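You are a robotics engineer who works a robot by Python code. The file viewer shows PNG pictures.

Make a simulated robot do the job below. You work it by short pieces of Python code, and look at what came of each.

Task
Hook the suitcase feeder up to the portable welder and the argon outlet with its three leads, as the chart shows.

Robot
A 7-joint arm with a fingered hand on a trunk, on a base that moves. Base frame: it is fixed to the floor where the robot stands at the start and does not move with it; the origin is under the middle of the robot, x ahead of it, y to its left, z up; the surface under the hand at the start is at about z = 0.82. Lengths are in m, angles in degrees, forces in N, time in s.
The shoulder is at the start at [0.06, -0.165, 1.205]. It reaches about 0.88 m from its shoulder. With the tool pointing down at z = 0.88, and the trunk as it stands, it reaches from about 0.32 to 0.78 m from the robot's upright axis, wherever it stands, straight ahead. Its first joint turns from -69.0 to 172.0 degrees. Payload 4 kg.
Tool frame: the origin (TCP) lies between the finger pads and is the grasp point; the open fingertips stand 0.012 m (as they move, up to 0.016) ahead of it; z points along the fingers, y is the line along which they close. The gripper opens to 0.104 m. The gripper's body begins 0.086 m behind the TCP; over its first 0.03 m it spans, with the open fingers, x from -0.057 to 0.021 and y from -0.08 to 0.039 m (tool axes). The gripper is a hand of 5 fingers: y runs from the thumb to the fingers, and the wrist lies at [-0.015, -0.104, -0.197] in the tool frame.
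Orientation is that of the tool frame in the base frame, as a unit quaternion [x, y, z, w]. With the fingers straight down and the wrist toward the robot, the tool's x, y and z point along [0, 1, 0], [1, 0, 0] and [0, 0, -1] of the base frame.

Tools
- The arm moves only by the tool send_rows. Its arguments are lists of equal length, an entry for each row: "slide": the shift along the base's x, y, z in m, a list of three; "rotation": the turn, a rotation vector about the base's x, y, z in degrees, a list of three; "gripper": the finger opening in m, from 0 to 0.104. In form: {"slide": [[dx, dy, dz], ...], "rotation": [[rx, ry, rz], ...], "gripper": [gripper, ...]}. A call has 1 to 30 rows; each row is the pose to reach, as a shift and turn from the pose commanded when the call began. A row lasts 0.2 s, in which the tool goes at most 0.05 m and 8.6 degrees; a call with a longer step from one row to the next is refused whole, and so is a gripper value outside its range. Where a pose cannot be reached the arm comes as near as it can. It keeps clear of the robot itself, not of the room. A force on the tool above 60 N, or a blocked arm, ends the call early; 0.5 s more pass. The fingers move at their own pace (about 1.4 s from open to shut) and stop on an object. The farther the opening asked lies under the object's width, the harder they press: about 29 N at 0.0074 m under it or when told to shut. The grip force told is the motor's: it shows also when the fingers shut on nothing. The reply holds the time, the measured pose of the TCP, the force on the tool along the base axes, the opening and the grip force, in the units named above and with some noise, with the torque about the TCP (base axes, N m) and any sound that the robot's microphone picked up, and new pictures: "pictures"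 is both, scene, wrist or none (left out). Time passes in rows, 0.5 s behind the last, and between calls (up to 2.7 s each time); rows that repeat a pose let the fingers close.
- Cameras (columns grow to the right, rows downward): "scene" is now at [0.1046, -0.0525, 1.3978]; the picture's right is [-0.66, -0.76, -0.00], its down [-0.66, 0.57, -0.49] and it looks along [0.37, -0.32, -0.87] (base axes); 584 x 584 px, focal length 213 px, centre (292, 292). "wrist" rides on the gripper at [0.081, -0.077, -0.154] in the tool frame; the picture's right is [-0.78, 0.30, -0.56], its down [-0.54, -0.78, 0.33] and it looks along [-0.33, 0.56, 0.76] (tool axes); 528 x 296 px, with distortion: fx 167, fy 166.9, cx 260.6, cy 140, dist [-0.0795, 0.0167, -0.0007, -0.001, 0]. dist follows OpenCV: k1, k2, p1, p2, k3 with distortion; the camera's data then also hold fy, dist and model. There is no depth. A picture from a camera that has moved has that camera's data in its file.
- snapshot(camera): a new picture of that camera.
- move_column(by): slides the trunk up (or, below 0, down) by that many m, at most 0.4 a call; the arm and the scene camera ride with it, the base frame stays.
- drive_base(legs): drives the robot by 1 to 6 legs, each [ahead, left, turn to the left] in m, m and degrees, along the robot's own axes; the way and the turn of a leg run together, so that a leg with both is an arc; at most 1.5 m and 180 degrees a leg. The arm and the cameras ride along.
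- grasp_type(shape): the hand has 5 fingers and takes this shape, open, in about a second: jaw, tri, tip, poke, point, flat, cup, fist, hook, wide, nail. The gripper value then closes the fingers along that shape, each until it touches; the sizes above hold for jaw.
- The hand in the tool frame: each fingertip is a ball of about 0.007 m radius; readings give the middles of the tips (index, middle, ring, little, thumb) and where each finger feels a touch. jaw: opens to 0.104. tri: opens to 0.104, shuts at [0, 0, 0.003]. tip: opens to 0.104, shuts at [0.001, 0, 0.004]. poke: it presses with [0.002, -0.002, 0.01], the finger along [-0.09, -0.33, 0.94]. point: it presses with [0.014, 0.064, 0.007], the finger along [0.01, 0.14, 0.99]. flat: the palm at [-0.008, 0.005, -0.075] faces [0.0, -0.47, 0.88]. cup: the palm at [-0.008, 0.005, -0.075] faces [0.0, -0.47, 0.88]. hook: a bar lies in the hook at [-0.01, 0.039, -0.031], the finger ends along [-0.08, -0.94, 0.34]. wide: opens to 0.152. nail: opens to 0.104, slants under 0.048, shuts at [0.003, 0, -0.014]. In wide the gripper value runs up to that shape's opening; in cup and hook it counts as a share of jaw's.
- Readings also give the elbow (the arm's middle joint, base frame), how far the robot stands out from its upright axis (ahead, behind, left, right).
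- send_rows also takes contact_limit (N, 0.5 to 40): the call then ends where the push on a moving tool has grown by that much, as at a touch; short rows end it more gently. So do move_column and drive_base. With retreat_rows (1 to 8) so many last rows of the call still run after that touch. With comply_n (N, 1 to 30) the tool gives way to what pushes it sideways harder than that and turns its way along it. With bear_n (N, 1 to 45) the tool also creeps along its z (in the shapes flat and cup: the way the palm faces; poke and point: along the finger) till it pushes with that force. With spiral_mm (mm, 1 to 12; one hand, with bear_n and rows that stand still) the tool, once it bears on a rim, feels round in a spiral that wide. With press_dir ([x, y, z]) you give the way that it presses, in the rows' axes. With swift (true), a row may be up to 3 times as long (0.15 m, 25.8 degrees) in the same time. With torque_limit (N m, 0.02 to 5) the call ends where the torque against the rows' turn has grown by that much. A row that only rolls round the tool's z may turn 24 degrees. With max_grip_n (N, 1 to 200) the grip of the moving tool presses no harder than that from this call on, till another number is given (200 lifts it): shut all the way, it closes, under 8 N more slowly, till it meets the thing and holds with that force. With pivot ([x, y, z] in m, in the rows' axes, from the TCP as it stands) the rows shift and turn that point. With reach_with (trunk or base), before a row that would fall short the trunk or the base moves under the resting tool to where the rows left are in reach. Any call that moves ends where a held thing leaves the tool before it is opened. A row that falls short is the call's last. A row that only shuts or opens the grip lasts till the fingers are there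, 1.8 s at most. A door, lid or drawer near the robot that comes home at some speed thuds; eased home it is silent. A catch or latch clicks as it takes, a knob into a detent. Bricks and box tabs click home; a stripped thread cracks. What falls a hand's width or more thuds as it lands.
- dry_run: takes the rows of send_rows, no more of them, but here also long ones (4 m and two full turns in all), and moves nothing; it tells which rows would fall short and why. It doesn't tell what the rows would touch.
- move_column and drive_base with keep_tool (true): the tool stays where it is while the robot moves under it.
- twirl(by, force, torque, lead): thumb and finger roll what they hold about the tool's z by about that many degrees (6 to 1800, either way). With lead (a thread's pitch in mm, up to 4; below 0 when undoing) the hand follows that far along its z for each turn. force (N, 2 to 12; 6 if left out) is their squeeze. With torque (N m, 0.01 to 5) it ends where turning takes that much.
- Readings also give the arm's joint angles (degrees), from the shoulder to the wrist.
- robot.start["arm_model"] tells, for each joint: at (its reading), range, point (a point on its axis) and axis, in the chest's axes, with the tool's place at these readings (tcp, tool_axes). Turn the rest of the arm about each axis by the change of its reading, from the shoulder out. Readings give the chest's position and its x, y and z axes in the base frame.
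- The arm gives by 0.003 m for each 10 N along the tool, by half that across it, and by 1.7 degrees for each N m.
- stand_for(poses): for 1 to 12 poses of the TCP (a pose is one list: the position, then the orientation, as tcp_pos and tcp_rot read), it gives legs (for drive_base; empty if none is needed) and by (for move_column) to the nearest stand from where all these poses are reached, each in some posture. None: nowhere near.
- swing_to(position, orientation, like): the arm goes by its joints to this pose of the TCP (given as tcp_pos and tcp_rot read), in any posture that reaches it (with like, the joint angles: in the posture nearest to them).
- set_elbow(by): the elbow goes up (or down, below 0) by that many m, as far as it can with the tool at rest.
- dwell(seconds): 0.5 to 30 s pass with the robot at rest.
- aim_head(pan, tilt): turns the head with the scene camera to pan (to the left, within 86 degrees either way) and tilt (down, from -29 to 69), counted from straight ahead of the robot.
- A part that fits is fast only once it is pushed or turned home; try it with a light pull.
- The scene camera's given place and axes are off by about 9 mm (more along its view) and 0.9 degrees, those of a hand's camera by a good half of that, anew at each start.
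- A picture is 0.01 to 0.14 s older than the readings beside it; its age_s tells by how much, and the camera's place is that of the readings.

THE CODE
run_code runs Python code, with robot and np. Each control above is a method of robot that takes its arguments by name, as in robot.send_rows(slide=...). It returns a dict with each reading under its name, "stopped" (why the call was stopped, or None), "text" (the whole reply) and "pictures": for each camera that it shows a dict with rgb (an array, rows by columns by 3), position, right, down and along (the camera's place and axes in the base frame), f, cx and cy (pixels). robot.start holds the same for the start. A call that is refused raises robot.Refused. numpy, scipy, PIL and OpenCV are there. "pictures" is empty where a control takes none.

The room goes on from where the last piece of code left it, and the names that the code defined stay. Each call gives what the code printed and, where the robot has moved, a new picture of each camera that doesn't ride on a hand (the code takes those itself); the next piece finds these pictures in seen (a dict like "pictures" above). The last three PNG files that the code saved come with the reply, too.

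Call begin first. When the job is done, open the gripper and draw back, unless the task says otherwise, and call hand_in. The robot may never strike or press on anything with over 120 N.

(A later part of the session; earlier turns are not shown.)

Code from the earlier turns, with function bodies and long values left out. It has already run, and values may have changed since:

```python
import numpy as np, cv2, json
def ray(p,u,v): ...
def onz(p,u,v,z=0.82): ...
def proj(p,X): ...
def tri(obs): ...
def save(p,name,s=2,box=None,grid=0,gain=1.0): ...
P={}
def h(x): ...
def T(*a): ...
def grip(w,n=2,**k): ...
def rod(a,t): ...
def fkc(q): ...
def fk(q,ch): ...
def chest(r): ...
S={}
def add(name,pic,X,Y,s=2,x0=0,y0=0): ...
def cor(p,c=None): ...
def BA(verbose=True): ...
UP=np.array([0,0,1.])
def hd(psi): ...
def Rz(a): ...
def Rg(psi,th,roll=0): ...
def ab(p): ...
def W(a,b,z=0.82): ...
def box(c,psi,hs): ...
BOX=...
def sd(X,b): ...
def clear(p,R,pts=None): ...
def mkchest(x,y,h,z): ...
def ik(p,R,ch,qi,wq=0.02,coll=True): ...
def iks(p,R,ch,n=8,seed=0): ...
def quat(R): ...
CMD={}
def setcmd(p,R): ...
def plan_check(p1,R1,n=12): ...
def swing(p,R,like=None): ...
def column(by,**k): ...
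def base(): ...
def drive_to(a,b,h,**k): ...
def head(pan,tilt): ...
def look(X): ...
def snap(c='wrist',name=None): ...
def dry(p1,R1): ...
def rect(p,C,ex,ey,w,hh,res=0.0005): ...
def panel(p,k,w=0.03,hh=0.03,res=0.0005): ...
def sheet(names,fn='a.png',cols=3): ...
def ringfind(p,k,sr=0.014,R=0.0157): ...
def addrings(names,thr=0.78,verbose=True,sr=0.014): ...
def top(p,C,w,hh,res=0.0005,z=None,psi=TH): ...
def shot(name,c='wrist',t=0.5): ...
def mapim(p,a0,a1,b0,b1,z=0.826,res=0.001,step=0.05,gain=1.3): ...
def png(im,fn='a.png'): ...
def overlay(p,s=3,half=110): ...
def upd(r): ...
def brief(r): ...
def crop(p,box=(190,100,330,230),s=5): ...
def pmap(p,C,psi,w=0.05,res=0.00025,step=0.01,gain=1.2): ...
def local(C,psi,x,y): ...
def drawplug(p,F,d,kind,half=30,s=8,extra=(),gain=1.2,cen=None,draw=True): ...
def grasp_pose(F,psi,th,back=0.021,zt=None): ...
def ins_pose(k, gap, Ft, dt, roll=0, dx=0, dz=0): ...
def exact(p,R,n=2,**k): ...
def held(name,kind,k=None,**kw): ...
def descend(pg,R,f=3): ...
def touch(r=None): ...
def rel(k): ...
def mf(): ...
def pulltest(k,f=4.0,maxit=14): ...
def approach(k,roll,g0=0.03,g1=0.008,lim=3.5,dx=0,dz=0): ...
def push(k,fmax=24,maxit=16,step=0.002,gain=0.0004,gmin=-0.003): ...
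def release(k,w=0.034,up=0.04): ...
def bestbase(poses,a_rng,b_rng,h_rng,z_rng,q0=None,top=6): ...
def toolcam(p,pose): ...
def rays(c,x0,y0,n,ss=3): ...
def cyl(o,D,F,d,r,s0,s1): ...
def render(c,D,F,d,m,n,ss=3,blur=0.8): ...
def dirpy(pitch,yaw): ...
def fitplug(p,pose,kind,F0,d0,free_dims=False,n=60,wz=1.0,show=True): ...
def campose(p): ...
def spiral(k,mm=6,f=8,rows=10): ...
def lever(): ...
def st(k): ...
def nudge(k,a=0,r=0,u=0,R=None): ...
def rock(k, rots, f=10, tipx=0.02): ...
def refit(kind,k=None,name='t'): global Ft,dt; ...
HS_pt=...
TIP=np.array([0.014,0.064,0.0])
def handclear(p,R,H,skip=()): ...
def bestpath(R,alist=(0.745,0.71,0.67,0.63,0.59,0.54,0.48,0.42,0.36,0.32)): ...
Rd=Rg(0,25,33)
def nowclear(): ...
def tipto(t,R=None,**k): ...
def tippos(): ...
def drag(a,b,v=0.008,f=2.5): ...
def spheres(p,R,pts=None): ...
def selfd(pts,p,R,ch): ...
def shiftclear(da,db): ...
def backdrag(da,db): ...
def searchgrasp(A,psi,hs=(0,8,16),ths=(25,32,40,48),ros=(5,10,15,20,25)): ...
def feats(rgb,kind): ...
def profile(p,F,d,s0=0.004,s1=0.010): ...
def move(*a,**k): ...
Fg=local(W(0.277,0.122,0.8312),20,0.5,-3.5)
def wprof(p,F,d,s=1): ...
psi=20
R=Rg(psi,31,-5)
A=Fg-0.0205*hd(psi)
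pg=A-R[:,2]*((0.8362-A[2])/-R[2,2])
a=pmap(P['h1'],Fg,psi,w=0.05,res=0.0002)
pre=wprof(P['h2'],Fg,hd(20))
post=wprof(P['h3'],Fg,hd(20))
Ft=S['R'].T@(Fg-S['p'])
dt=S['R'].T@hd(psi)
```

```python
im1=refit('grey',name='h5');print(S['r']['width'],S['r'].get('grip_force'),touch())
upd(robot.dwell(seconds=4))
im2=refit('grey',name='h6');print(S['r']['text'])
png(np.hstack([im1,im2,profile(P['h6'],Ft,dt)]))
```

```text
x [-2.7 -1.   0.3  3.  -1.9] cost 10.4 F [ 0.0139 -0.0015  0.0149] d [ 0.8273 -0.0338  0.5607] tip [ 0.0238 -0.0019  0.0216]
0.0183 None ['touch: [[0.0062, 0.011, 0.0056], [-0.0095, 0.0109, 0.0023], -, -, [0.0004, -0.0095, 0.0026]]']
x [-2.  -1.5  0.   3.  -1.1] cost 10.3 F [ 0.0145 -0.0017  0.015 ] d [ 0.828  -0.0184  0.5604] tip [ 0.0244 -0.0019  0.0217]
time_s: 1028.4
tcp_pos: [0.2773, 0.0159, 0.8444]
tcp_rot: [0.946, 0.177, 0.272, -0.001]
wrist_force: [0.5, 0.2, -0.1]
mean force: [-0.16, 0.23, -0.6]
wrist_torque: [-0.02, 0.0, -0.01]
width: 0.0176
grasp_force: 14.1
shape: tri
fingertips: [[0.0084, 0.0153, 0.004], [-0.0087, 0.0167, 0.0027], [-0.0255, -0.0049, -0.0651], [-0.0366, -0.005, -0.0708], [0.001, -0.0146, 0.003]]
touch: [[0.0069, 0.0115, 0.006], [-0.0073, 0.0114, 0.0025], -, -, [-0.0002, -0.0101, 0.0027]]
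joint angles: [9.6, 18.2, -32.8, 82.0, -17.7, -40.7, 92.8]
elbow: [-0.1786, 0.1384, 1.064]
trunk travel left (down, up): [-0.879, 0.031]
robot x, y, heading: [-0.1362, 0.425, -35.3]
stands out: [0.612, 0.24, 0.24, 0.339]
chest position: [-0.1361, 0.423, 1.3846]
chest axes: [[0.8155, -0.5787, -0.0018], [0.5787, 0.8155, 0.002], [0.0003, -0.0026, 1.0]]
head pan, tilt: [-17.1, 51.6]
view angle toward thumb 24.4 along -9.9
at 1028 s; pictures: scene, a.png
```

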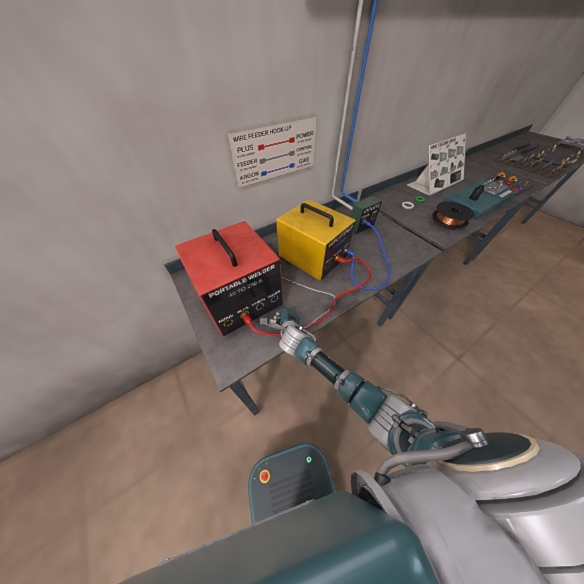

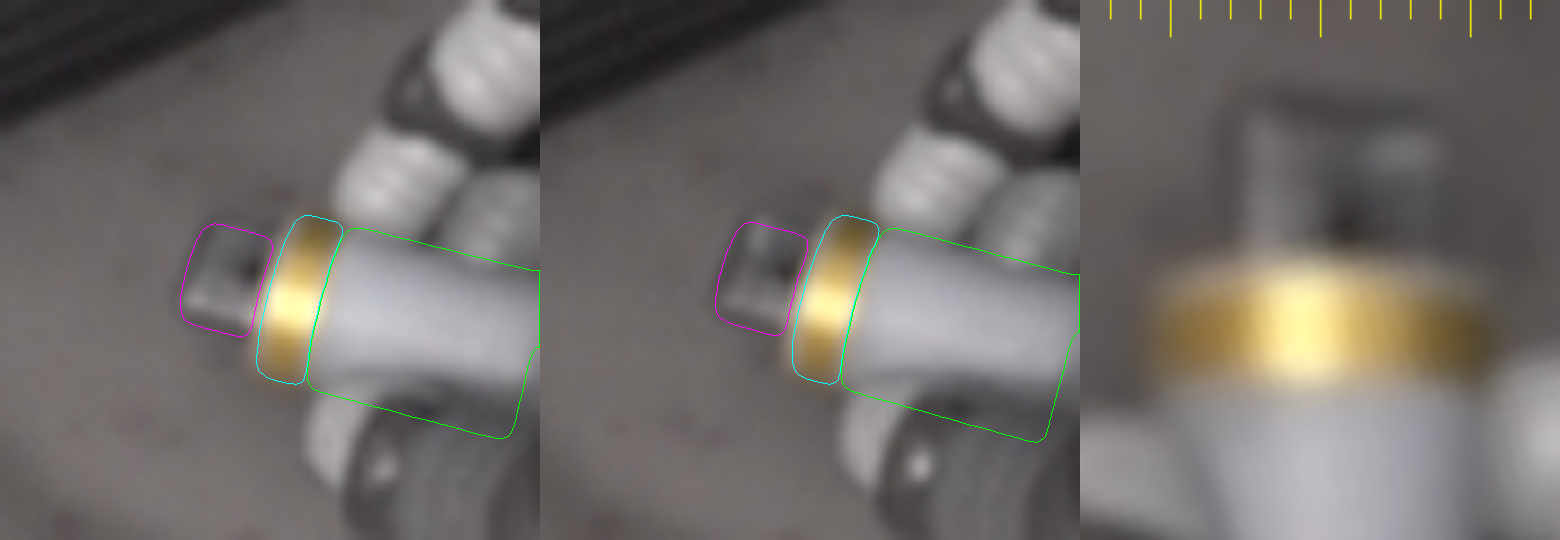

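```python
k='FEEDER'
F0=Ft.copy();d0=dirpy(np.degrees(np.arctan2(dt[2],dt[0]))-1.5,-1.0)
print(d0)
move(S['p']+0.03*UP,v=0.006,contact_limit=5,quiet=True)
p,R=ins_pose(k,0.05,Ft,d0,0);print(plan_check(p,R))
move(p,R,v=0.006,va=2.5,contact_limit=5);print(touch())
im=refit('grey',k,name='h7')
png(np.hstack([im,profile(P['h7'],Ft,dt)]));save(P['h7'],'b.png',s=2)
```

```text
[ 0.8424 -0.0175  0.5385]
((0.053, 'welder', 10, np.float64(0.08)), np.float64(0.0), array([ 11.,   4., -23.,  86., -34., -72., 113.]))
t 1034.0 abz [0.2576 0.0683 0.9002] F [-0.9, 0.3, 0.1] w 0.0181 14.0 q [16, 12, -34, 86, -26, -77, 121] | touch: [[0.0085, 0.0101, 0.0053], [-0.0078, 0.0109, 0.0029], -, -, [0.0001, -0.0096, 0.0031]]
['touch: [[0.0085, 0.0101, 0.0053], [-0.0078, 0.0109, 0.0029], -, -, [0.0001, -0.0096, 0.0031]]']
x [-0.1  0.1  0.1  1.2  0.4] cost 9.5 F [ 0.0142 -0.0012  0.0154] d [0.8314 0.0073 0.5556] tip [ 0.0241 -0.0011  0.022 ]
gap 48.1 right 0.9 up -0.5 yaw -1.1 pitch -1.4 | Fn 1.1 Fr -0.2 Fu 0.2 (array([210.7724, 156.6491]), 0.8715521097183228, np.float64(0.0009865759741514955), np.float64(-0.0016163768023252506))
view angle toward thumb 24.3 along -10.1
at 1035 s; pictures: scene, a.png, b.png
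```

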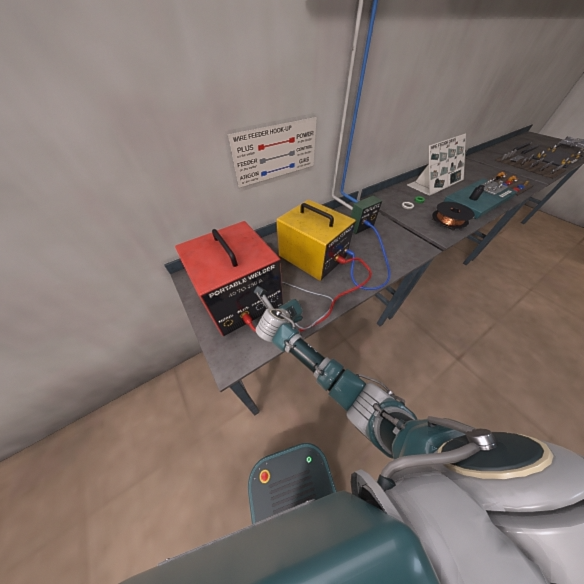

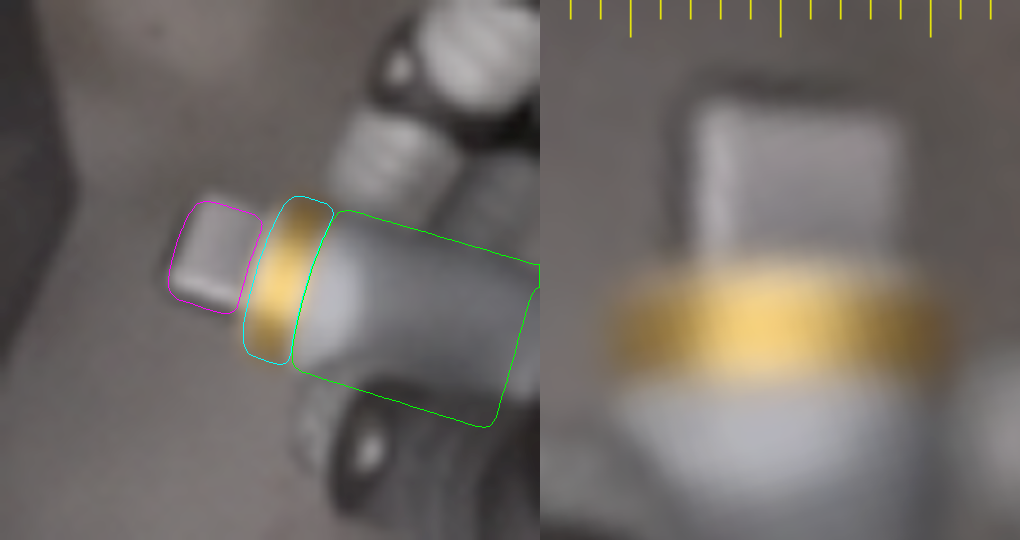

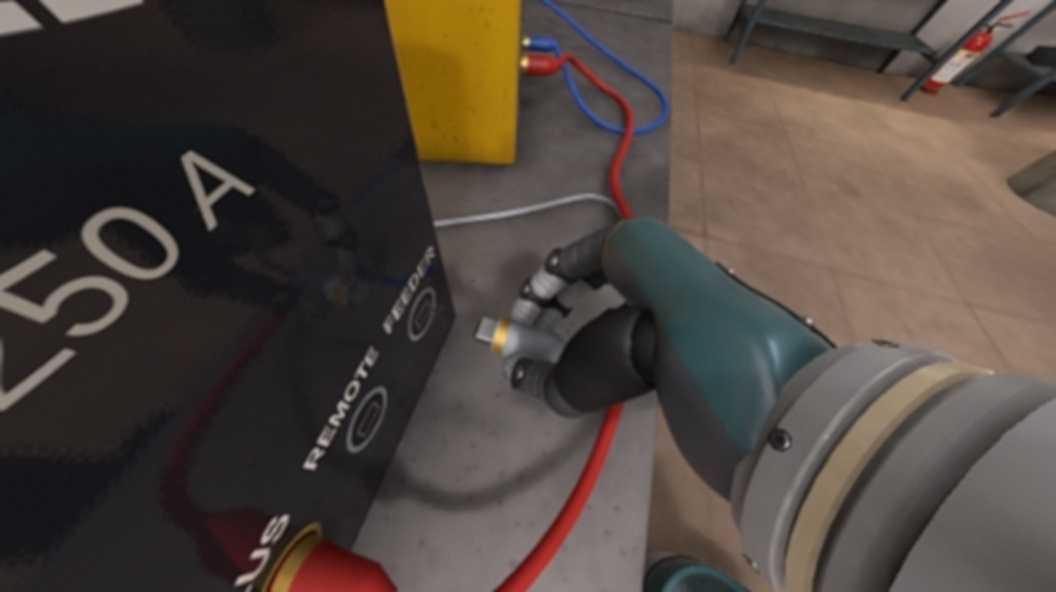

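```python
dd=dirpy(np.degrees(np.arctan2(dt[2],dt[0]))-0.5,-0.3)
p,R=ins_pose(k,0.03,Ft,dd,2);move(p,R,v=0.004,contact_limit=4,quiet=True);exact(p,R)
im=refit('grey',k,name='h8')
p,R=ins_pose(k,0.017,Ft,dd,2);move(p,R,v=0.003,contact_limit=4,quiet=True);exact(p,R)
im2=refit('grey',k,name='h9')
png(np.hstack([im,im2,profile(P['h9'],Ft,dt)]));png(held('h9','grey',k,half=35,s=10),'b.png')
```

```text
x [-0.   0.3  0.2  0.5  0.1] cost 9.3 F [ 0.0144 -0.0011  0.0153] d [0.8382 0.0012 0.5454] tip [ 0.0244 -0.0011  0.0219]
gap 27.6 right -0.4 up -0.6 yaw -0.3 pitch -0.3 | Fn 0.9 Fr -0.3 Fu -0.2 (array([225.7079, 160.6285]), 0.839561402797699, np.float64(-0.0001812569499015787), np.float64(-9.67109948396723e-05))
x [-0.4  0.1  0.1  2.2  1.9] cost 11.2 F [ 0.0138 -0.0008  0.0154] d [0.8211 0.0336 0.5698] tip [ 0.0236 -0.0004  0.0222]
gap 18.6 right 1.1 up 1.1 yaw -2.0 pitch -1.3 | Fn -0.6 Fr 0.5 Fu -0.9 (array([233.9133, 163.4115]), 0.7787874937057495, np.float64(-2.4532007053490457e-05), np.float64(6.199861317872715e-05))
view angle toward thumb 24.1 along -11.6
at 1042 s; pictures: scene, a.png, b.png
```

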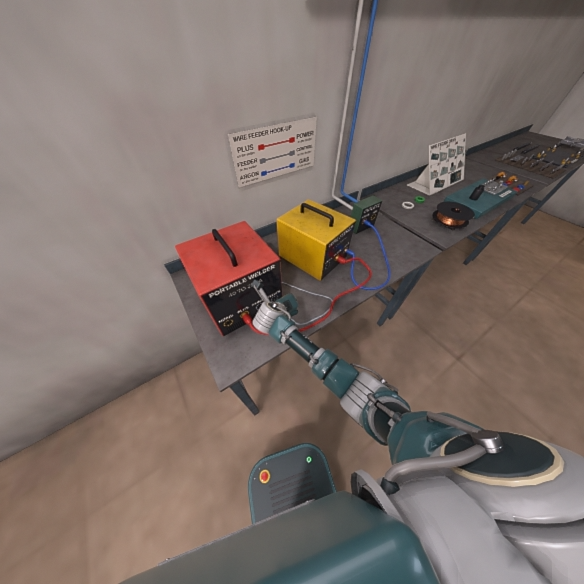

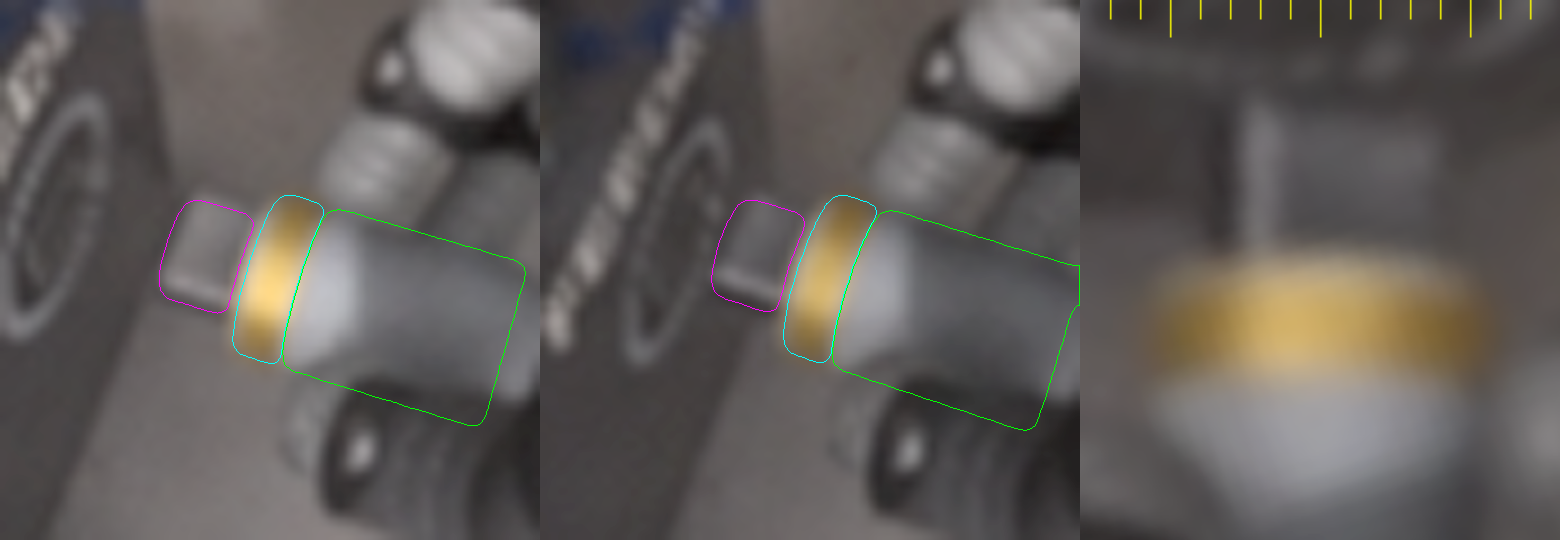

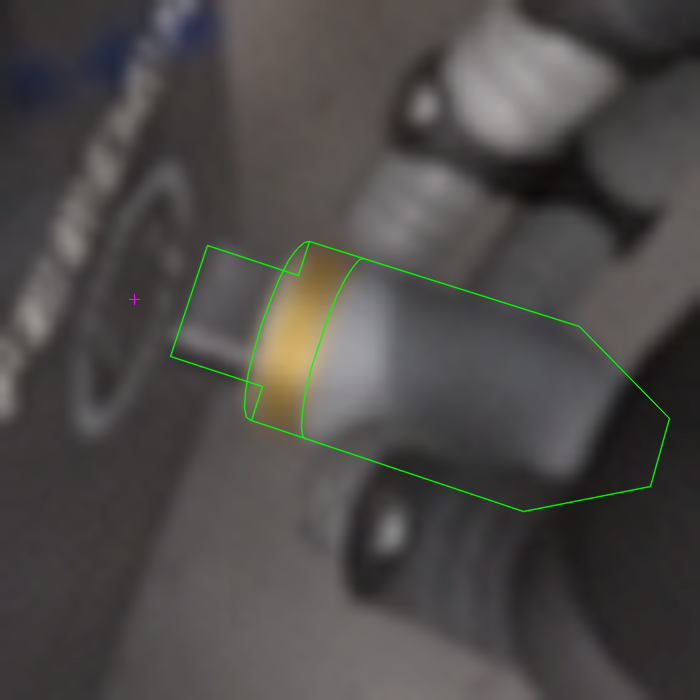

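```python
Ft=np.array([0.0141,-0.0011,0.0154]);dt=dirpy(33.3,0.3)
p,R=ins_pose(k,0.016,Ft,dt,-2);exact(p,R,n=3);print(rel(k))
p,R=ins_pose(k,0.004,Ft,dt,-2)
move(p,R,v=0.0012,contact_limit=3.5);print(rel(k),mf(),touch())
shot('h10');png(held('h10','grey',k,half=35,s=10))
```

```text
gap 14.6 right 0.0 up 0.4 yaw -0.4 pitch -0.4 | Fn 0.2 Fr 0.8 Fu -1.2
t 1045.6 abz [0.2973 0.069  0.9   ] F [-3.3, 0.3, -0.3] w 0.0167 17.8 q [22, 10, -36, 77, -28, -74, 123] | touch: [[0.0081, 0.0099, 0.0066], [-0.0076, 0.0111, 0.0025], -, -, [-0.0017, -0.011, 0.0031]] ; stopped in row 9: the force on the tool changed by as much as was asked; the commanded pose now lies on the row's line, as far along as the tool got
gap 8.2 right 0.5 up -0.4 yaw 0.2 pitch 0.2 | Fn -3.2 Fr 0.7 Fu -0.3 [-3.34  0.49  0.36] ['touch: [[0.007, 0.01, 0.0053], [-0.0083, 0.0106, 0.0012], -, -, [-0.0007, -0.011, 0.0031]]']
at 1047 s; pictures: scene, a.png
```

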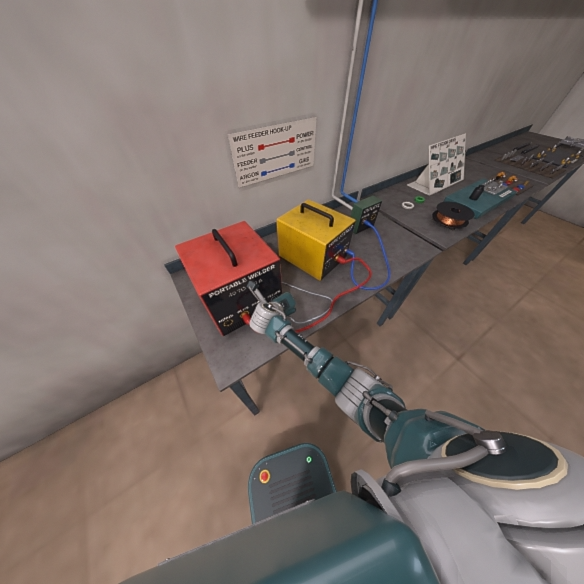

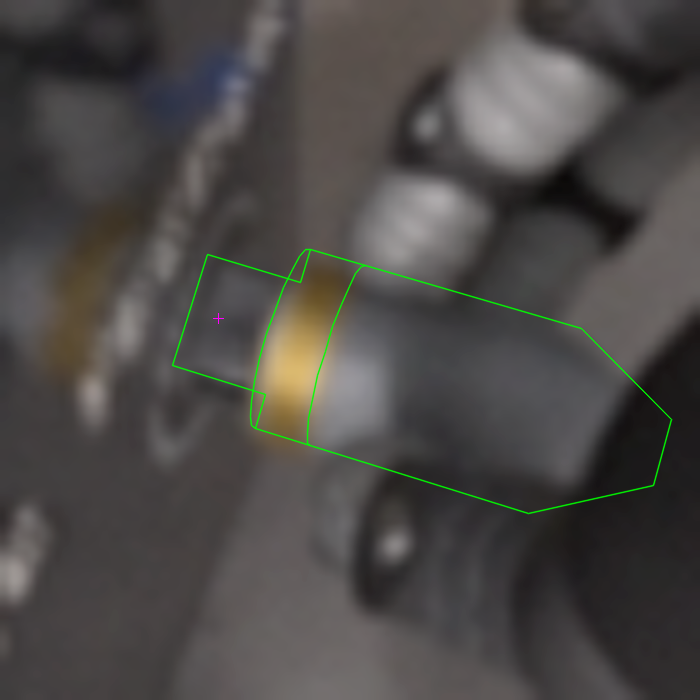

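```python
im=refit('grey',k,name='h11')
push(k,fmax=8,step=0.0015,maxit=6)
im2=refit('grey',k,name='h12');print(S['r']['grasp_force'],S['r']['width'])
png(np.hstack([im,im2]));png(held('h12','grey',k,half=35,s=10),'b.png')
```

```text
x [-0.7 -0.4  0.1  0.  -0.3] cost 13.0 F [ 0.0138 -0.0019  0.0147] d [ 0.8421 -0.0053  0.5392] tip [ 0.0239 -0.002   0.0212]
gap 8.8 right -0.4 up -0.2 yaw 0.8 pitch 0.8 | Fn -2.9 Fr -0.1 Fu 1.1 None
   gap 6.8 right -1.0 up 0.6 yaw 0.9 pitch 0.8  [-4.7 -0.4 -0.1] w 0.0175 []
   gap 5.7 right -1.8 up -0.5 yaw 0.7 pitch 0.8  [-4.7 -0.3 -0.5] w 0.0171 []
   gap 5.1 right -1.5 up -0.9 yaw 0.7 pitch 0.8  [-6.4 -0.2  0. ] w 0.0171 []
   gap 4.6 right -0.8 up 0.2 yaw 0.7 pitch 0.4  [-8.3 -0.2 -0. ] w 0.0171 []
['touch: [[0.008, 0.0098, 0.0051], [-0.0085, 0.0109, 0.0025], -, -, [-0.0002, -0.0101, 0.0023]]']
x [-0.9 -0.2  0.1  2.3 -0.1] cost 14.4 F [ 0.0133 -0.0016  0.0152] d [ 0.8204 -0.0015  0.5717] tip [ 0.0232 -0.0016  0.022 ]
gap 4.8 right -0.5 up -0.4 yaw 0.4 pitch -1.8 | Fn -8.7 Fr -0.7 Fu 0.2 None
20.1 0.0171
at 1053 s; pictures: scene, a.png, b.png
```

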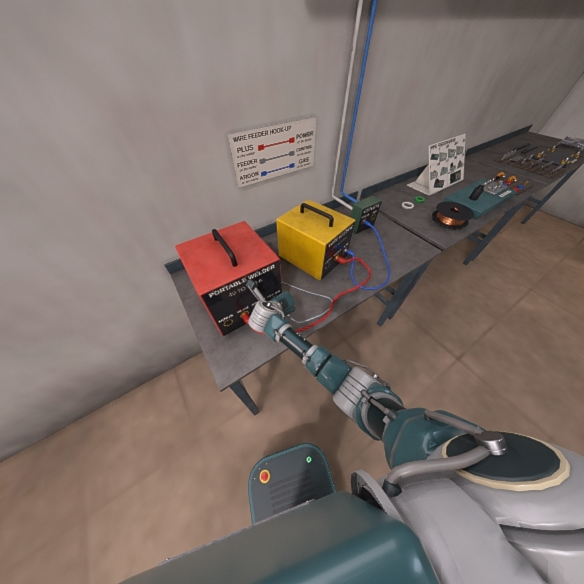

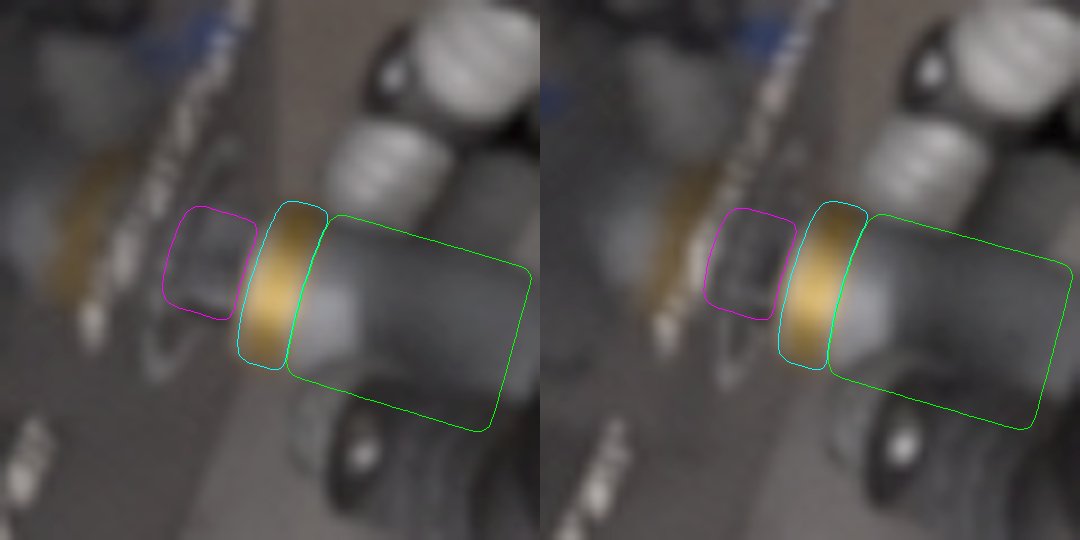

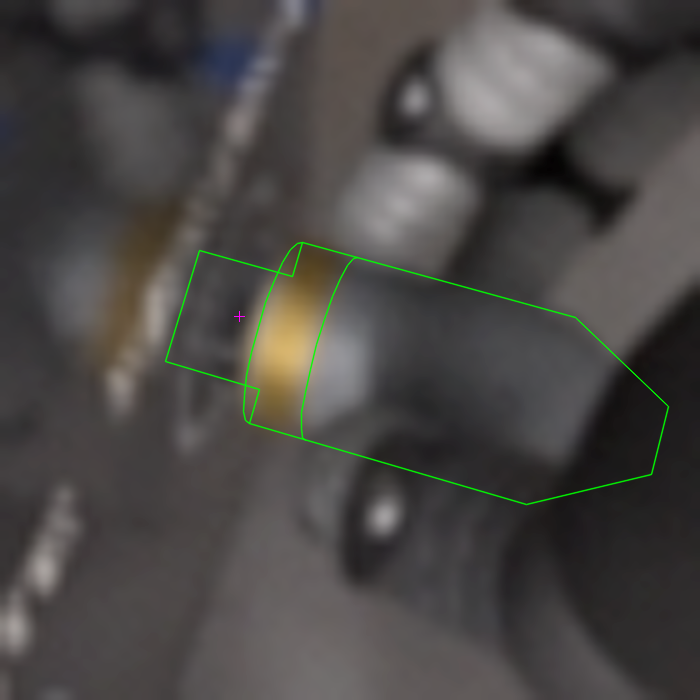

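```python
move(hold=2,max_grip_n=27)
push(k,fmax=22,step=0.0018,maxit=10,gmin=-0.003)
im2=refit('grey',k,name='h13');print(S['r']['grasp_force'],S['r']['width'],nowclear())
png(held('h13','grey',k,half=35,s=10),'b.png')
```

```text
t 1053.5 abz [0.302  0.07   0.9007] F [-6.3, 4.0, -0.1] w 0.0163 26.9 q [22, 10, -36, 76, -27, -74, 123] | mean force: [-7.11, 3.28, 0.21] ; touch: [[0.0071, 0.0097, 0.0049], [-0.0081, 0.0112, 0.0017], -, -, [0.0001, -0.0099, 0.0029]]
   gap 4.5 right -1.1 up 0.6 yaw 0.3 pitch -1.6  [-9.5 -0.3  1.1] w 0.0163 []
   gap 4.0 right -1.1 up 1.0 yaw 0.3 pitch -1.8  [-12.1  -0.4  -0.2] w 0.0163 []
   gap 3.4 right -0.8 up -0.6 yaw 0.3 pitch -1.6  [-12.8  -0.2   0.8] w 0.0162 []
   gap 2.1 right -0.3 up 0.5 yaw 0.2 pitch -1.6  [-15.4  -0.3   1.2] w 0.0165 []
   gap 1.5 right 0.1 up -0.0 yaw 0.2 pitch -1.9  [-16.7  -0.3   0.1] w 0.0166 []
   gap -1.3 right 0.1 up -0.5 yaw 0.3 pitch -1.8  [-13.8   0.4  -1.5] w 0.0169 ['heard: snap']
['touch: [[0.008, 0.0105, 0.0055], [-0.0087, 0.0106, 0.0016], -, -, [-0.0006, -0.0102, 0.0039]]']
x [-1.7 -0.2 -0.1  1.1 -1.2] cost 68.9 F [ 0.0129 -0.002   0.0143] d [ 0.8316 -0.0204  0.5549] tip [ 0.0229 -0.0022  0.021 ]
gap -0.5 right -0.3 up 0.0 yaw 1.4 pitch -0.6 | Fn -14.6 Fr 0.1 Fu -1.1 None
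27.1 0.0169 ('hand', (0.018, 'welder'), 'arm', (0.131, 'welder'), 'elbow', array([-0.1224,  0.1033,  1.0785]))
at 1061 s; pictures: scene, b.png
```

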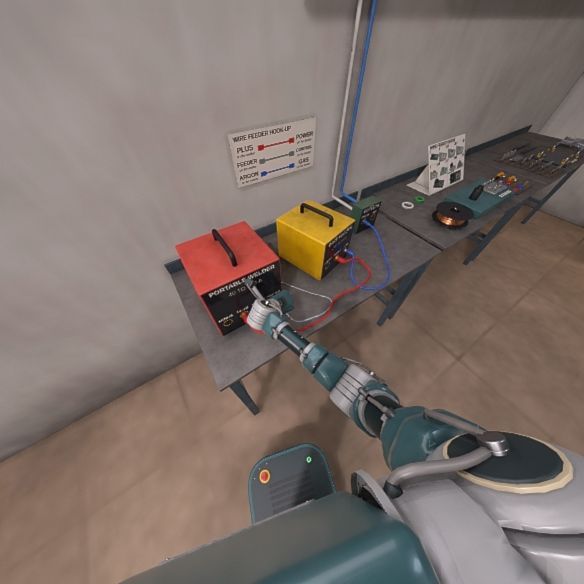

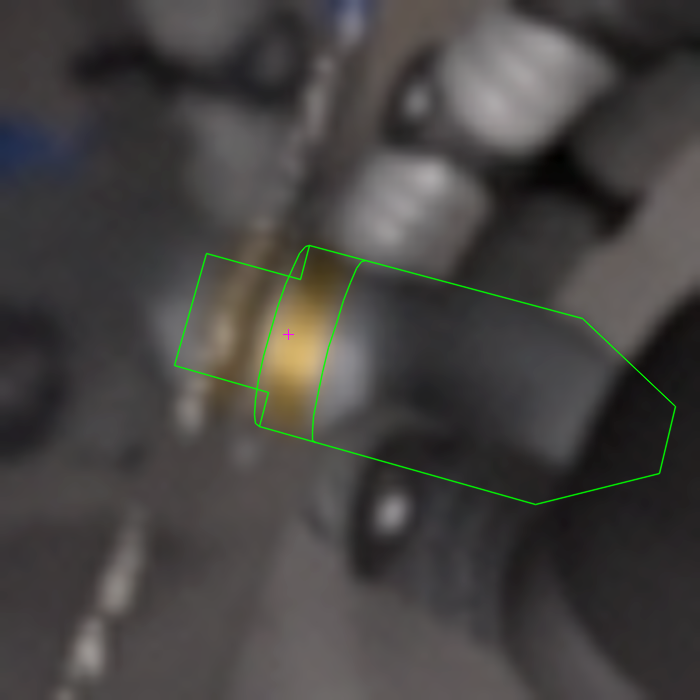

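```python
pulltest(k)
release(k,w=0.034)
shot('h14');save(P['h14'],'a.png',s=2);print(nowclear())
```

```text
gap -0.4 right -0.2 up -0.1 yaw 1.4 pitch -0.6 | Fn -14.2 Fr 1.4 Fu -1.6 [-14.1   0.4  -1.2]
   gap -0.1 right -0.3 up -0.2 yaw 1.4 pitch -0.8 | Fn -11.8 Fr 0.3 Fu -0.9 [-12.    0.7  -0.7]
   gap 0.8 right -2.0 up 0.2 yaw 1.5 pitch -0.7 | Fn -8.1 Fr 0.4 Fu -1.0 [-9.2  0.7 -0.7]
   gap 1.3 right -2.2 up 0.1 yaw 1.6 pitch -0.5 | Fn -5.0 Fr 0.7 Fu -0.8 [-5.4  0.8 -1.4]
   gap 1.3 right -2.1 up 0.2 yaw 1.7 pitch -0.4 | Fn -3.9 Fr 0.1 Fu -2.1 [-3.8 -0.4 -2. ]
   gap 1.0 right -0.7 up -1.0 yaw 1.7 pitch -0.2 | Fn -3.2 Fr -0.4 Fu -1.3 [-2.2  0.3 -1.2]
   gap 0.9 right -0.6 up -0.7 yaw 1.7 pitch -0.2 | Fn -0.3 Fr -1.3 Fu -0.3 [-0.4 -1.1 -1.2]
   gap 0.9 right -0.8 up -0.8 yaw 1.8 pitch -0.1 | Fn 2.4 Fr -1.2 Fu 1.1 [ 2.5 -0.6  1.2]
   gap -0.1 right -2.2 up 0.2 yaw 1.7 pitch 0.1 | Fn 8.0 Fr 1.0 Fu -0.7 [ 7.4  0.2 -1.1]
gap -0.3 right -2.3 up 0.3 yaw 1.6 pitch -0.1 | Fn 4.8 Fr 0.5 Fu -1.1
t 1073.9 abz [0.3067 0.0707 0.9011] F [0.5, 0.2, -0.2] w 0.0358 0.0 q [23, 9, -36, 75, -28, -73, 123] | mean force: [0.21, -0.37, 0.05]
t 1076.3 abz [0.2716 0.0712 0.9336] F [0.8, 0.2, 0.2] w 0.0358 0.0 q [18, 12, -35, 88, -27, -80, 119] | 
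('hand', (0.058, 'welder'), 'arm', (0.168, 'welder'), 'elbow', array([-0.1562,  0.0926,  1.0703]))
at 1077 s; pictures: scene, a.png
```

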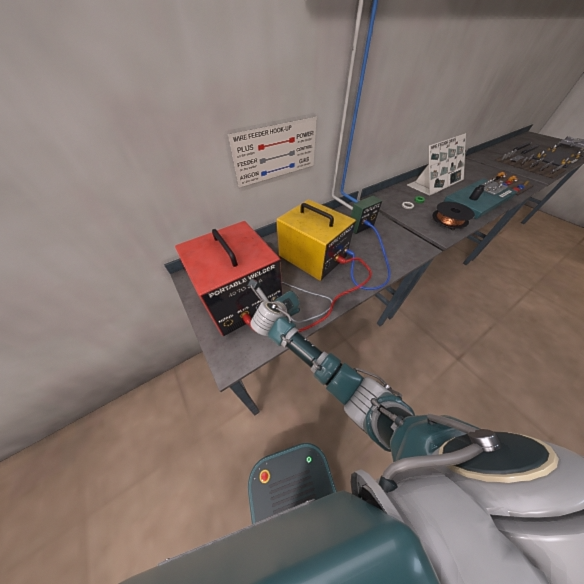

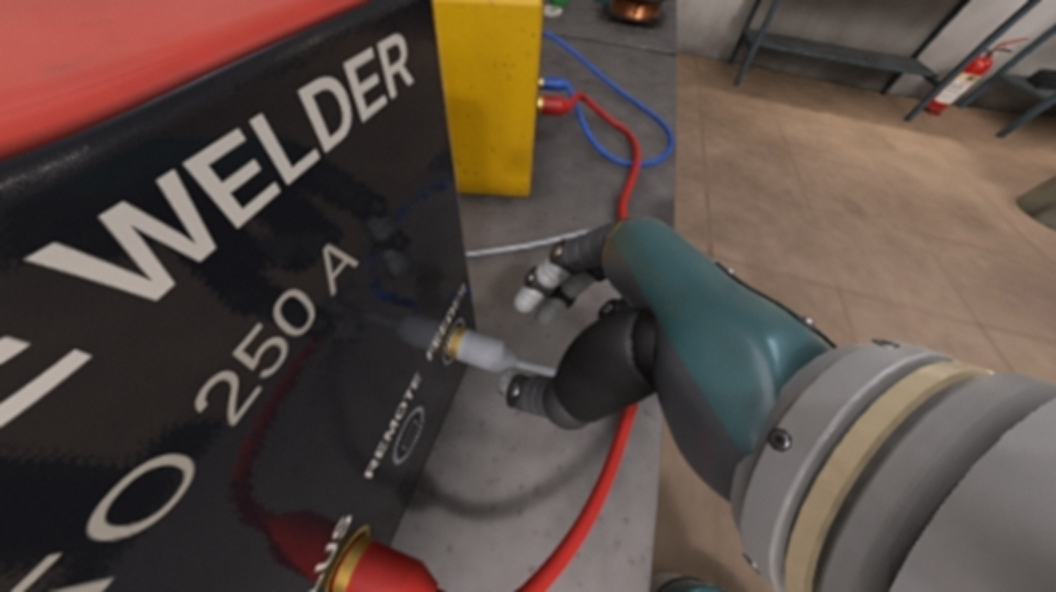

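```python
print(Rd,TIP)
move(W(0.20,0.05,1.02),Rg(-15,35,0),v=0.015,contact_limit=6)
shot('h15');save(P['h15'],'a.png',s=2);print(nowclear())
```

```text
[[ 0.9063  0.      0.4226]
 [-0.2302 -0.8387  0.4936]
 [ 0.3544 -0.5446 -0.7601]] [0.014 0.064 0.   ]
t 1081.8 abz [0.1998 0.0494 1.0201] F [0.8, 0.3, 0.4] w 0.0358 0.1 q [10, 23, -29, 115, -18, -90, 110] | 
('hand', (0.131, 'welder'), 'arm', (0.253, 'welder'), 'elbow', array([-0.2201,  0.0451,  1.0716]))
at 1082 s; pictures: scene, a.png
```

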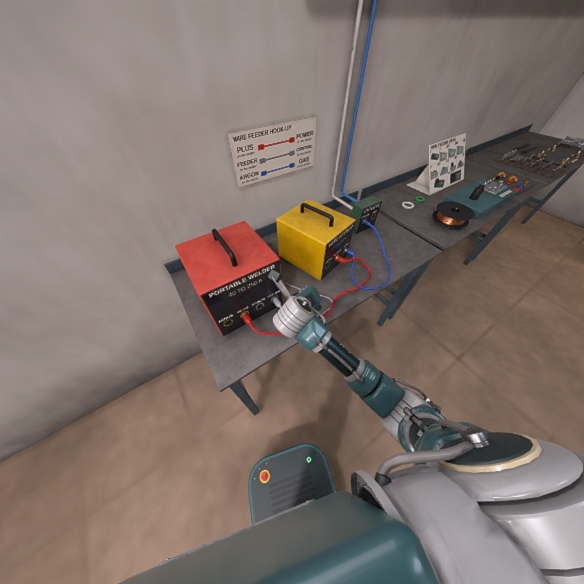

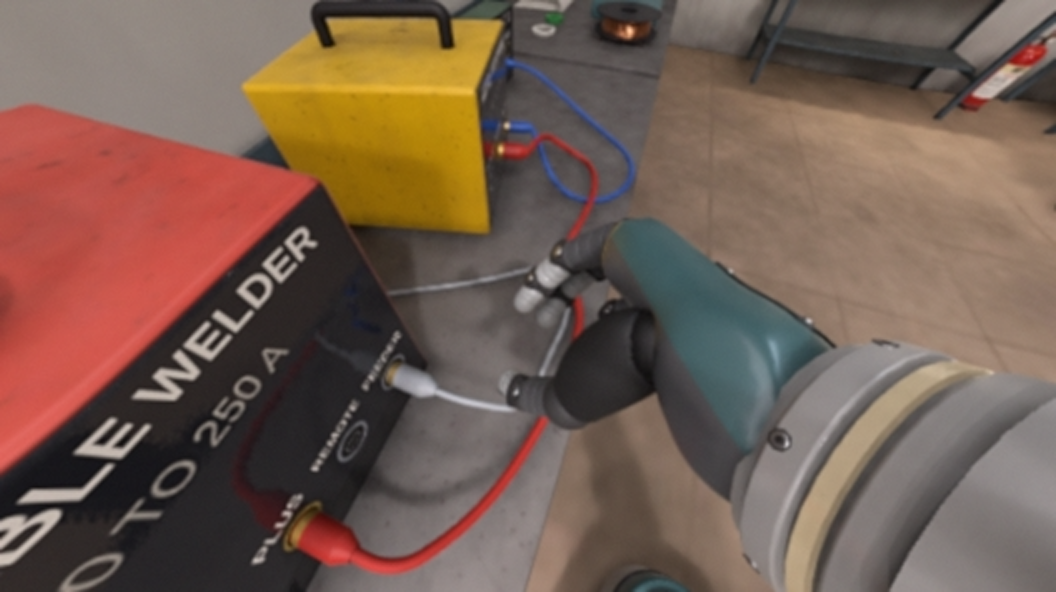

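```python
drive_to(-0.27,0.03,-19);print(nowclear())
look(W(0.5,-0.03,0.83))
shot('s1',c='scene');shot('w1')
png(np.hstack([mapim(P['s1'],0.15,0.75,-0.3,0.15),mapim(P['w1'],0.15,0.75,-0.3,0.15)]));save(P['w1'],'b.png',s=2)
```

```text
t 1085.7 abz [ 0.2662 -0.1349  1.0206] F [-0.1, 0.8, 0.6] w 0.0358 0.1 q [10, 23, -29, 115, -19, -90, 110] | 
base [-0.2712  0.0217] -18.3
('hand', (0.069, 'feeder'), 'arm', (0.241, 'welder'), 'elbow', array([-0.1354, -0.2595,  1.0741]))
at 1088 s; pictures: scene, a.png, b.png
```

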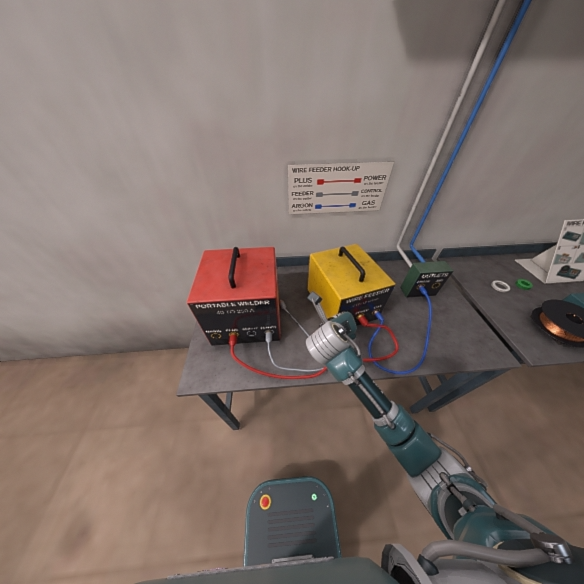

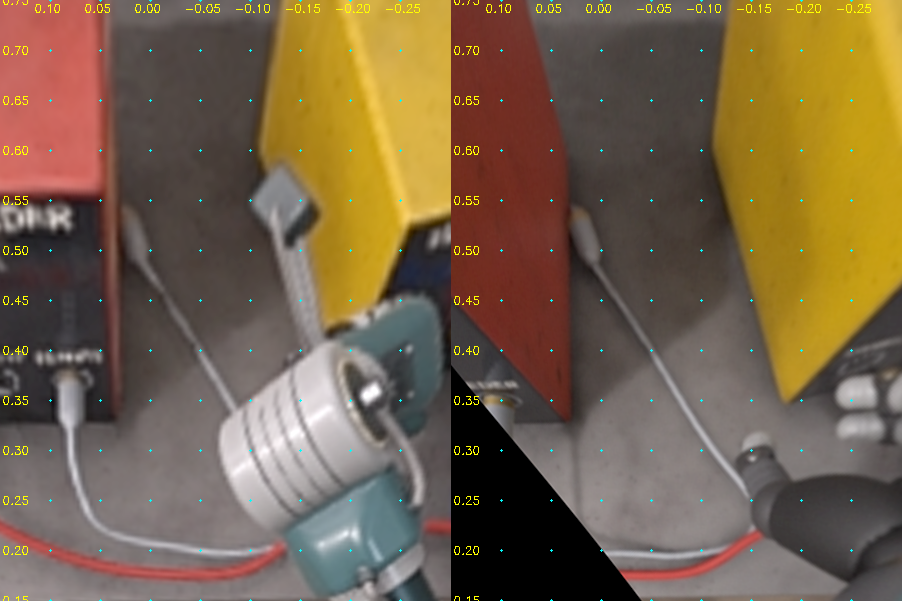

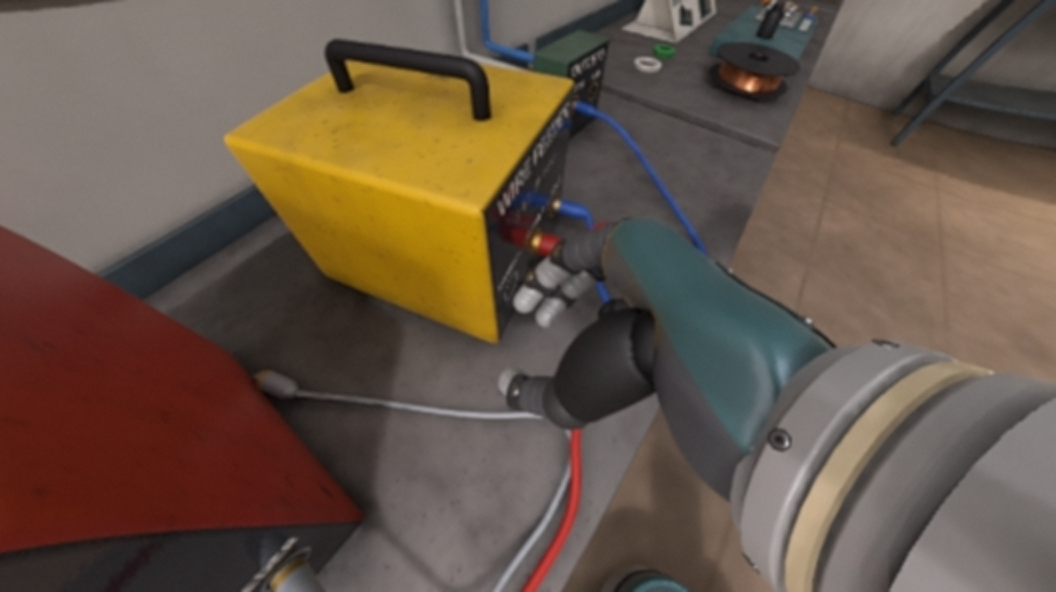

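```python
move(W(0.21,-0.11,1.0),v=0.015,contact_limit=6,quiet=True)
upd(robot.grasp_type(shape='point'));HS=HS_pt;print(CMD['w'],S['r']['width'],S['r']['fingertips'],nowclear())
for a,b in [(0.40,-0.05),(0.38,-0.063),(0.36,-0.076),(0.2,-0.14)]:
    for z in (0.87,0.833):
        p=W(a,b,z)-Rd@TIP
        X,rr=spheres(p,Rd)
        q,e,pts=ik(p,Rd,chest(S['r']),S['q'],coll=False);X,rr=spheres(p,Rd,pts);n=len(HS)
        print(a,b,z,[(k_,round(float((sd(X[:n],BOX[k_])-rr[:n]).min()),3),round(float((sd(X[n:],BOX[k_])-rr[n:]).min()),3)) for k_ in ('welder','feeder')],np.round(q),round(e,4))
```

```text
0.034 0.0002 [[0.0134, 0.0634, -0.0009], [-0.0097, -0.0086, -0.0532], [-0.0253, -0.0099, -0.0571], [-0.0381, -0.0097, -0.0608], [0.0196, 0.0336, -0.0267]] ('hand', (0.112, 'feeder'), 'arm', (0.277, 'welder'), 'elbow', array([-0.1743, -0.2552,  1.0634]))
0.4 -0.05 0.87 [('welder', 0.024, 0.074), ('feeder', 0.084, 0.126)] [ 31.   4. -26.  67.   9. -74. 109.] 0.0
0.4 -0.05 0.833 [('welder', 0.024, 0.074), ('feeder', 0.084, 0.117)] [ 32.   5. -30.  60.  11. -67. 111.] 0.0
0.38 -0.063 0.87 [('welder', 0.037, 0.097), ('feeder', 0.077, 0.129)] [ 27.   6. -24.  73.   8. -76. 108.] 0.0
0.38 -0.063 0.833 [('welder', 0.037, 0.097), ('feeder', 0.077, 0.121)] [ 27.   6. -26.  67.   9. -70. 109.] 0.0
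0.36 -0.076 0.87 [('welder', 0.053, 0.121), ('feeder', 0.07, 0.136)] [ 23.   8. -23.  79.   8. -78. 107.] 0.0
0.36 -0.076 0.833 [('welder', 0.053, 0.12), ('feeder', 0.07, 0.129)] [ 22.   7. -23.  73.   7. -71. 107.] 0.0
0.2 -0.14 0.87 [('welder', 0.184, 0.288), ('feeder', 0.147, 0.26)] [ -4.  21. -19. 112.  11. -81. 111.] 0.0
0.2 -0.14 0.833 [('welder', 0.183, 0.288), ('feeder', 0.147, 0.256)] [ -4.  21. -20. 106.  10. -74. 111.] 0.0
at 1092 s; pictures: scene
```

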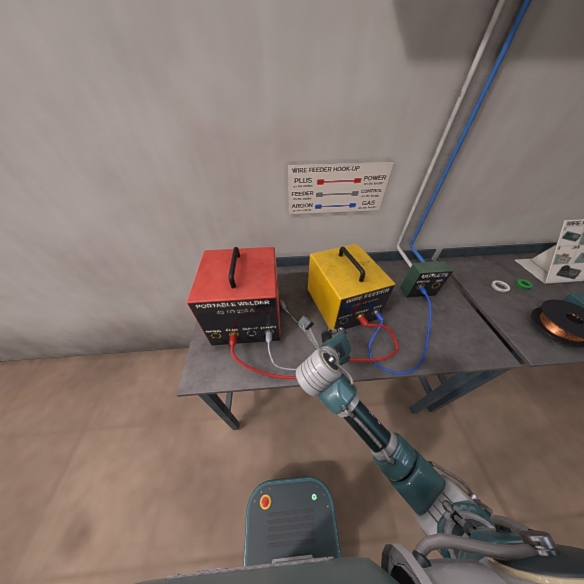

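```python
tipto(W(0.28,-0.11,0.93),v=0.015,contact_limit=6,quiet=True);print(nowclear(),S['r']['fingertips'][0])
tipto(W(0.36,-0.075,0.88),v=0.012,contact_limit=6,quiet=True);print(nowclear())
tipto(W(0.395,-0.053,0.855),v=0.008,contact_limit=5,quiet=True);print(nowclear(),tippos())
shot('w2');png(mapim(P['w2'],0.30,0.57,-0.16,0.06,z=0.8235,res=0.0004,step=0.02));save(P['w2'],'b.png',s=2)
```

```text
('hand', (0.085, 'feeder'), 'arm', (0.208, 'feeder'), 'elbow', array([-0.1265, -0.2123,  1.06  ])) [0.0141, 0.0639, -0.0001]
('hand', (0.052, 'welder'), 'arm', (0.12, 'welder'), 'elbow', array([-0.0529, -0.2002,  1.0883]))
('hand', (0.026, 'welder'), 'arm', (0.079, 'welder'), 'elbow', array([-0.017 , -0.1755,  1.1048])) [ 0.3932 -0.052   0.8559]
at 1104 s; pictures: scene, a.png, b.png
```

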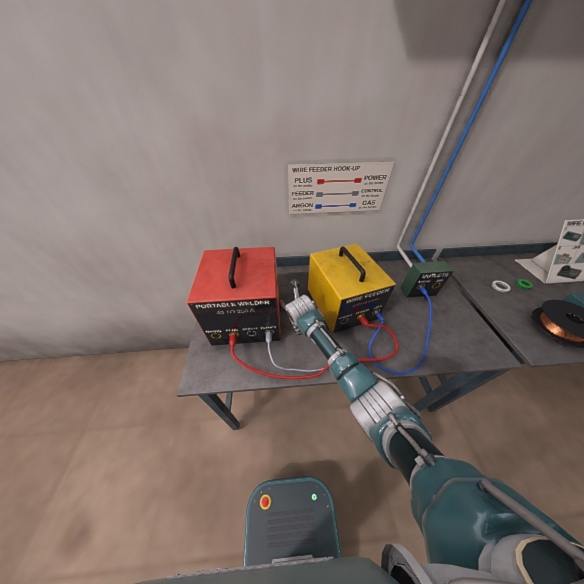

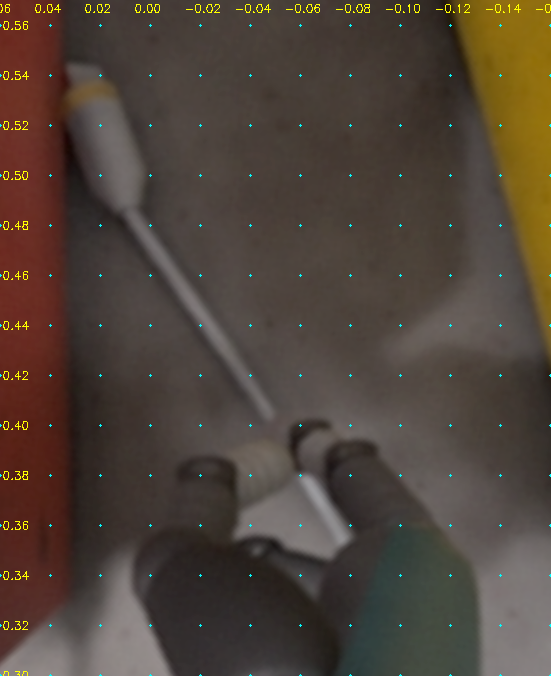

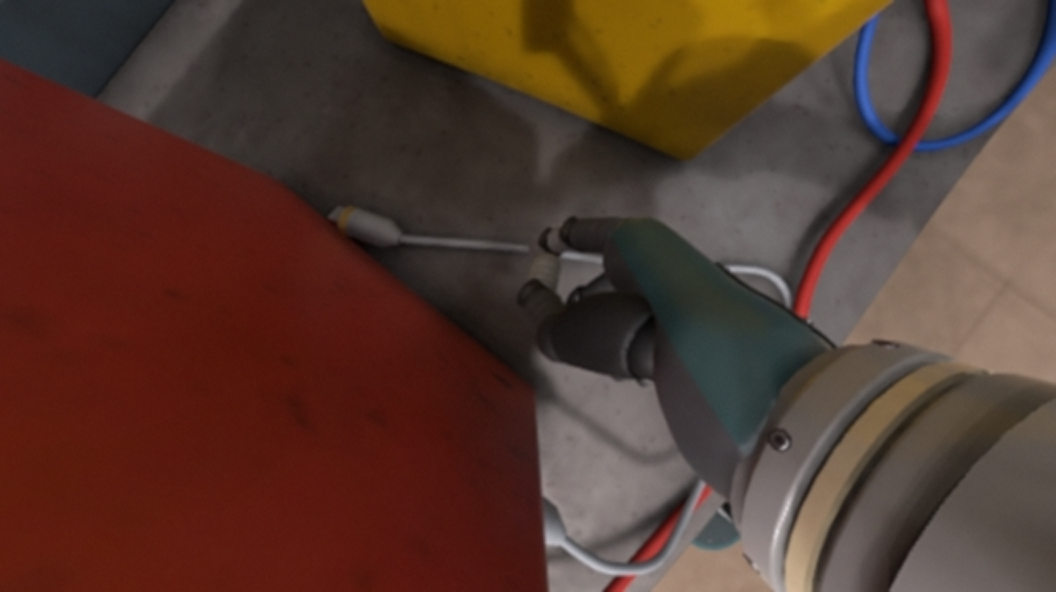

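```python
tipto(W(0.394,-0.0537,0.842),v=0.004,contact_limit=4,quiet=True);exact(W(0.394,-0.0537,0.842)-Rd@TIP,Rd);print(tippos())
tipto(W(0.394,-0.0537,0.824),v=0.002,contact_limit=2.5);print(tippos(),touch())
drag(0.31,-0.10,v=0.006,f=3.5)
shot('w3');png(mapim(P['w3'],0.22,0.55,-0.2,0.06,z=0.8235,res=0.0005,step=0.02));save(P['w3'],'b.png',s=2)
```

```text
[ 0.395  -0.0552  0.8413]
t 1109.0 abz [ 0.3625 -0.0057  0.8615] F [0.6, -0.2, 0.3] w 0.0002 0.1 q [31, 8, -33, 63, 13, -68, 113] | stopped in row 7: the force on the tool changed by as much as was asked; the commanded pose now lies on the row's line, as far along as the tool got
[ 0.3931 -0.0554  0.8317] []
t 1112.7 abz [ 0.2814 -0.0506  0.8613] F [1.4, 0.1, 3.7] w 0.0002 0.0 q [17, 17, -31, 85, 13, -73, 115] | 
[ 0.3121 -0.1005  0.8318] ('hand', (0.03, 'table'), 'arm', (0.158, 'feeder'), 'elbow', array([-0.0995, -0.2292,  1.0761]))
at 1113 s; pictures: scene, a.png, b.png
```

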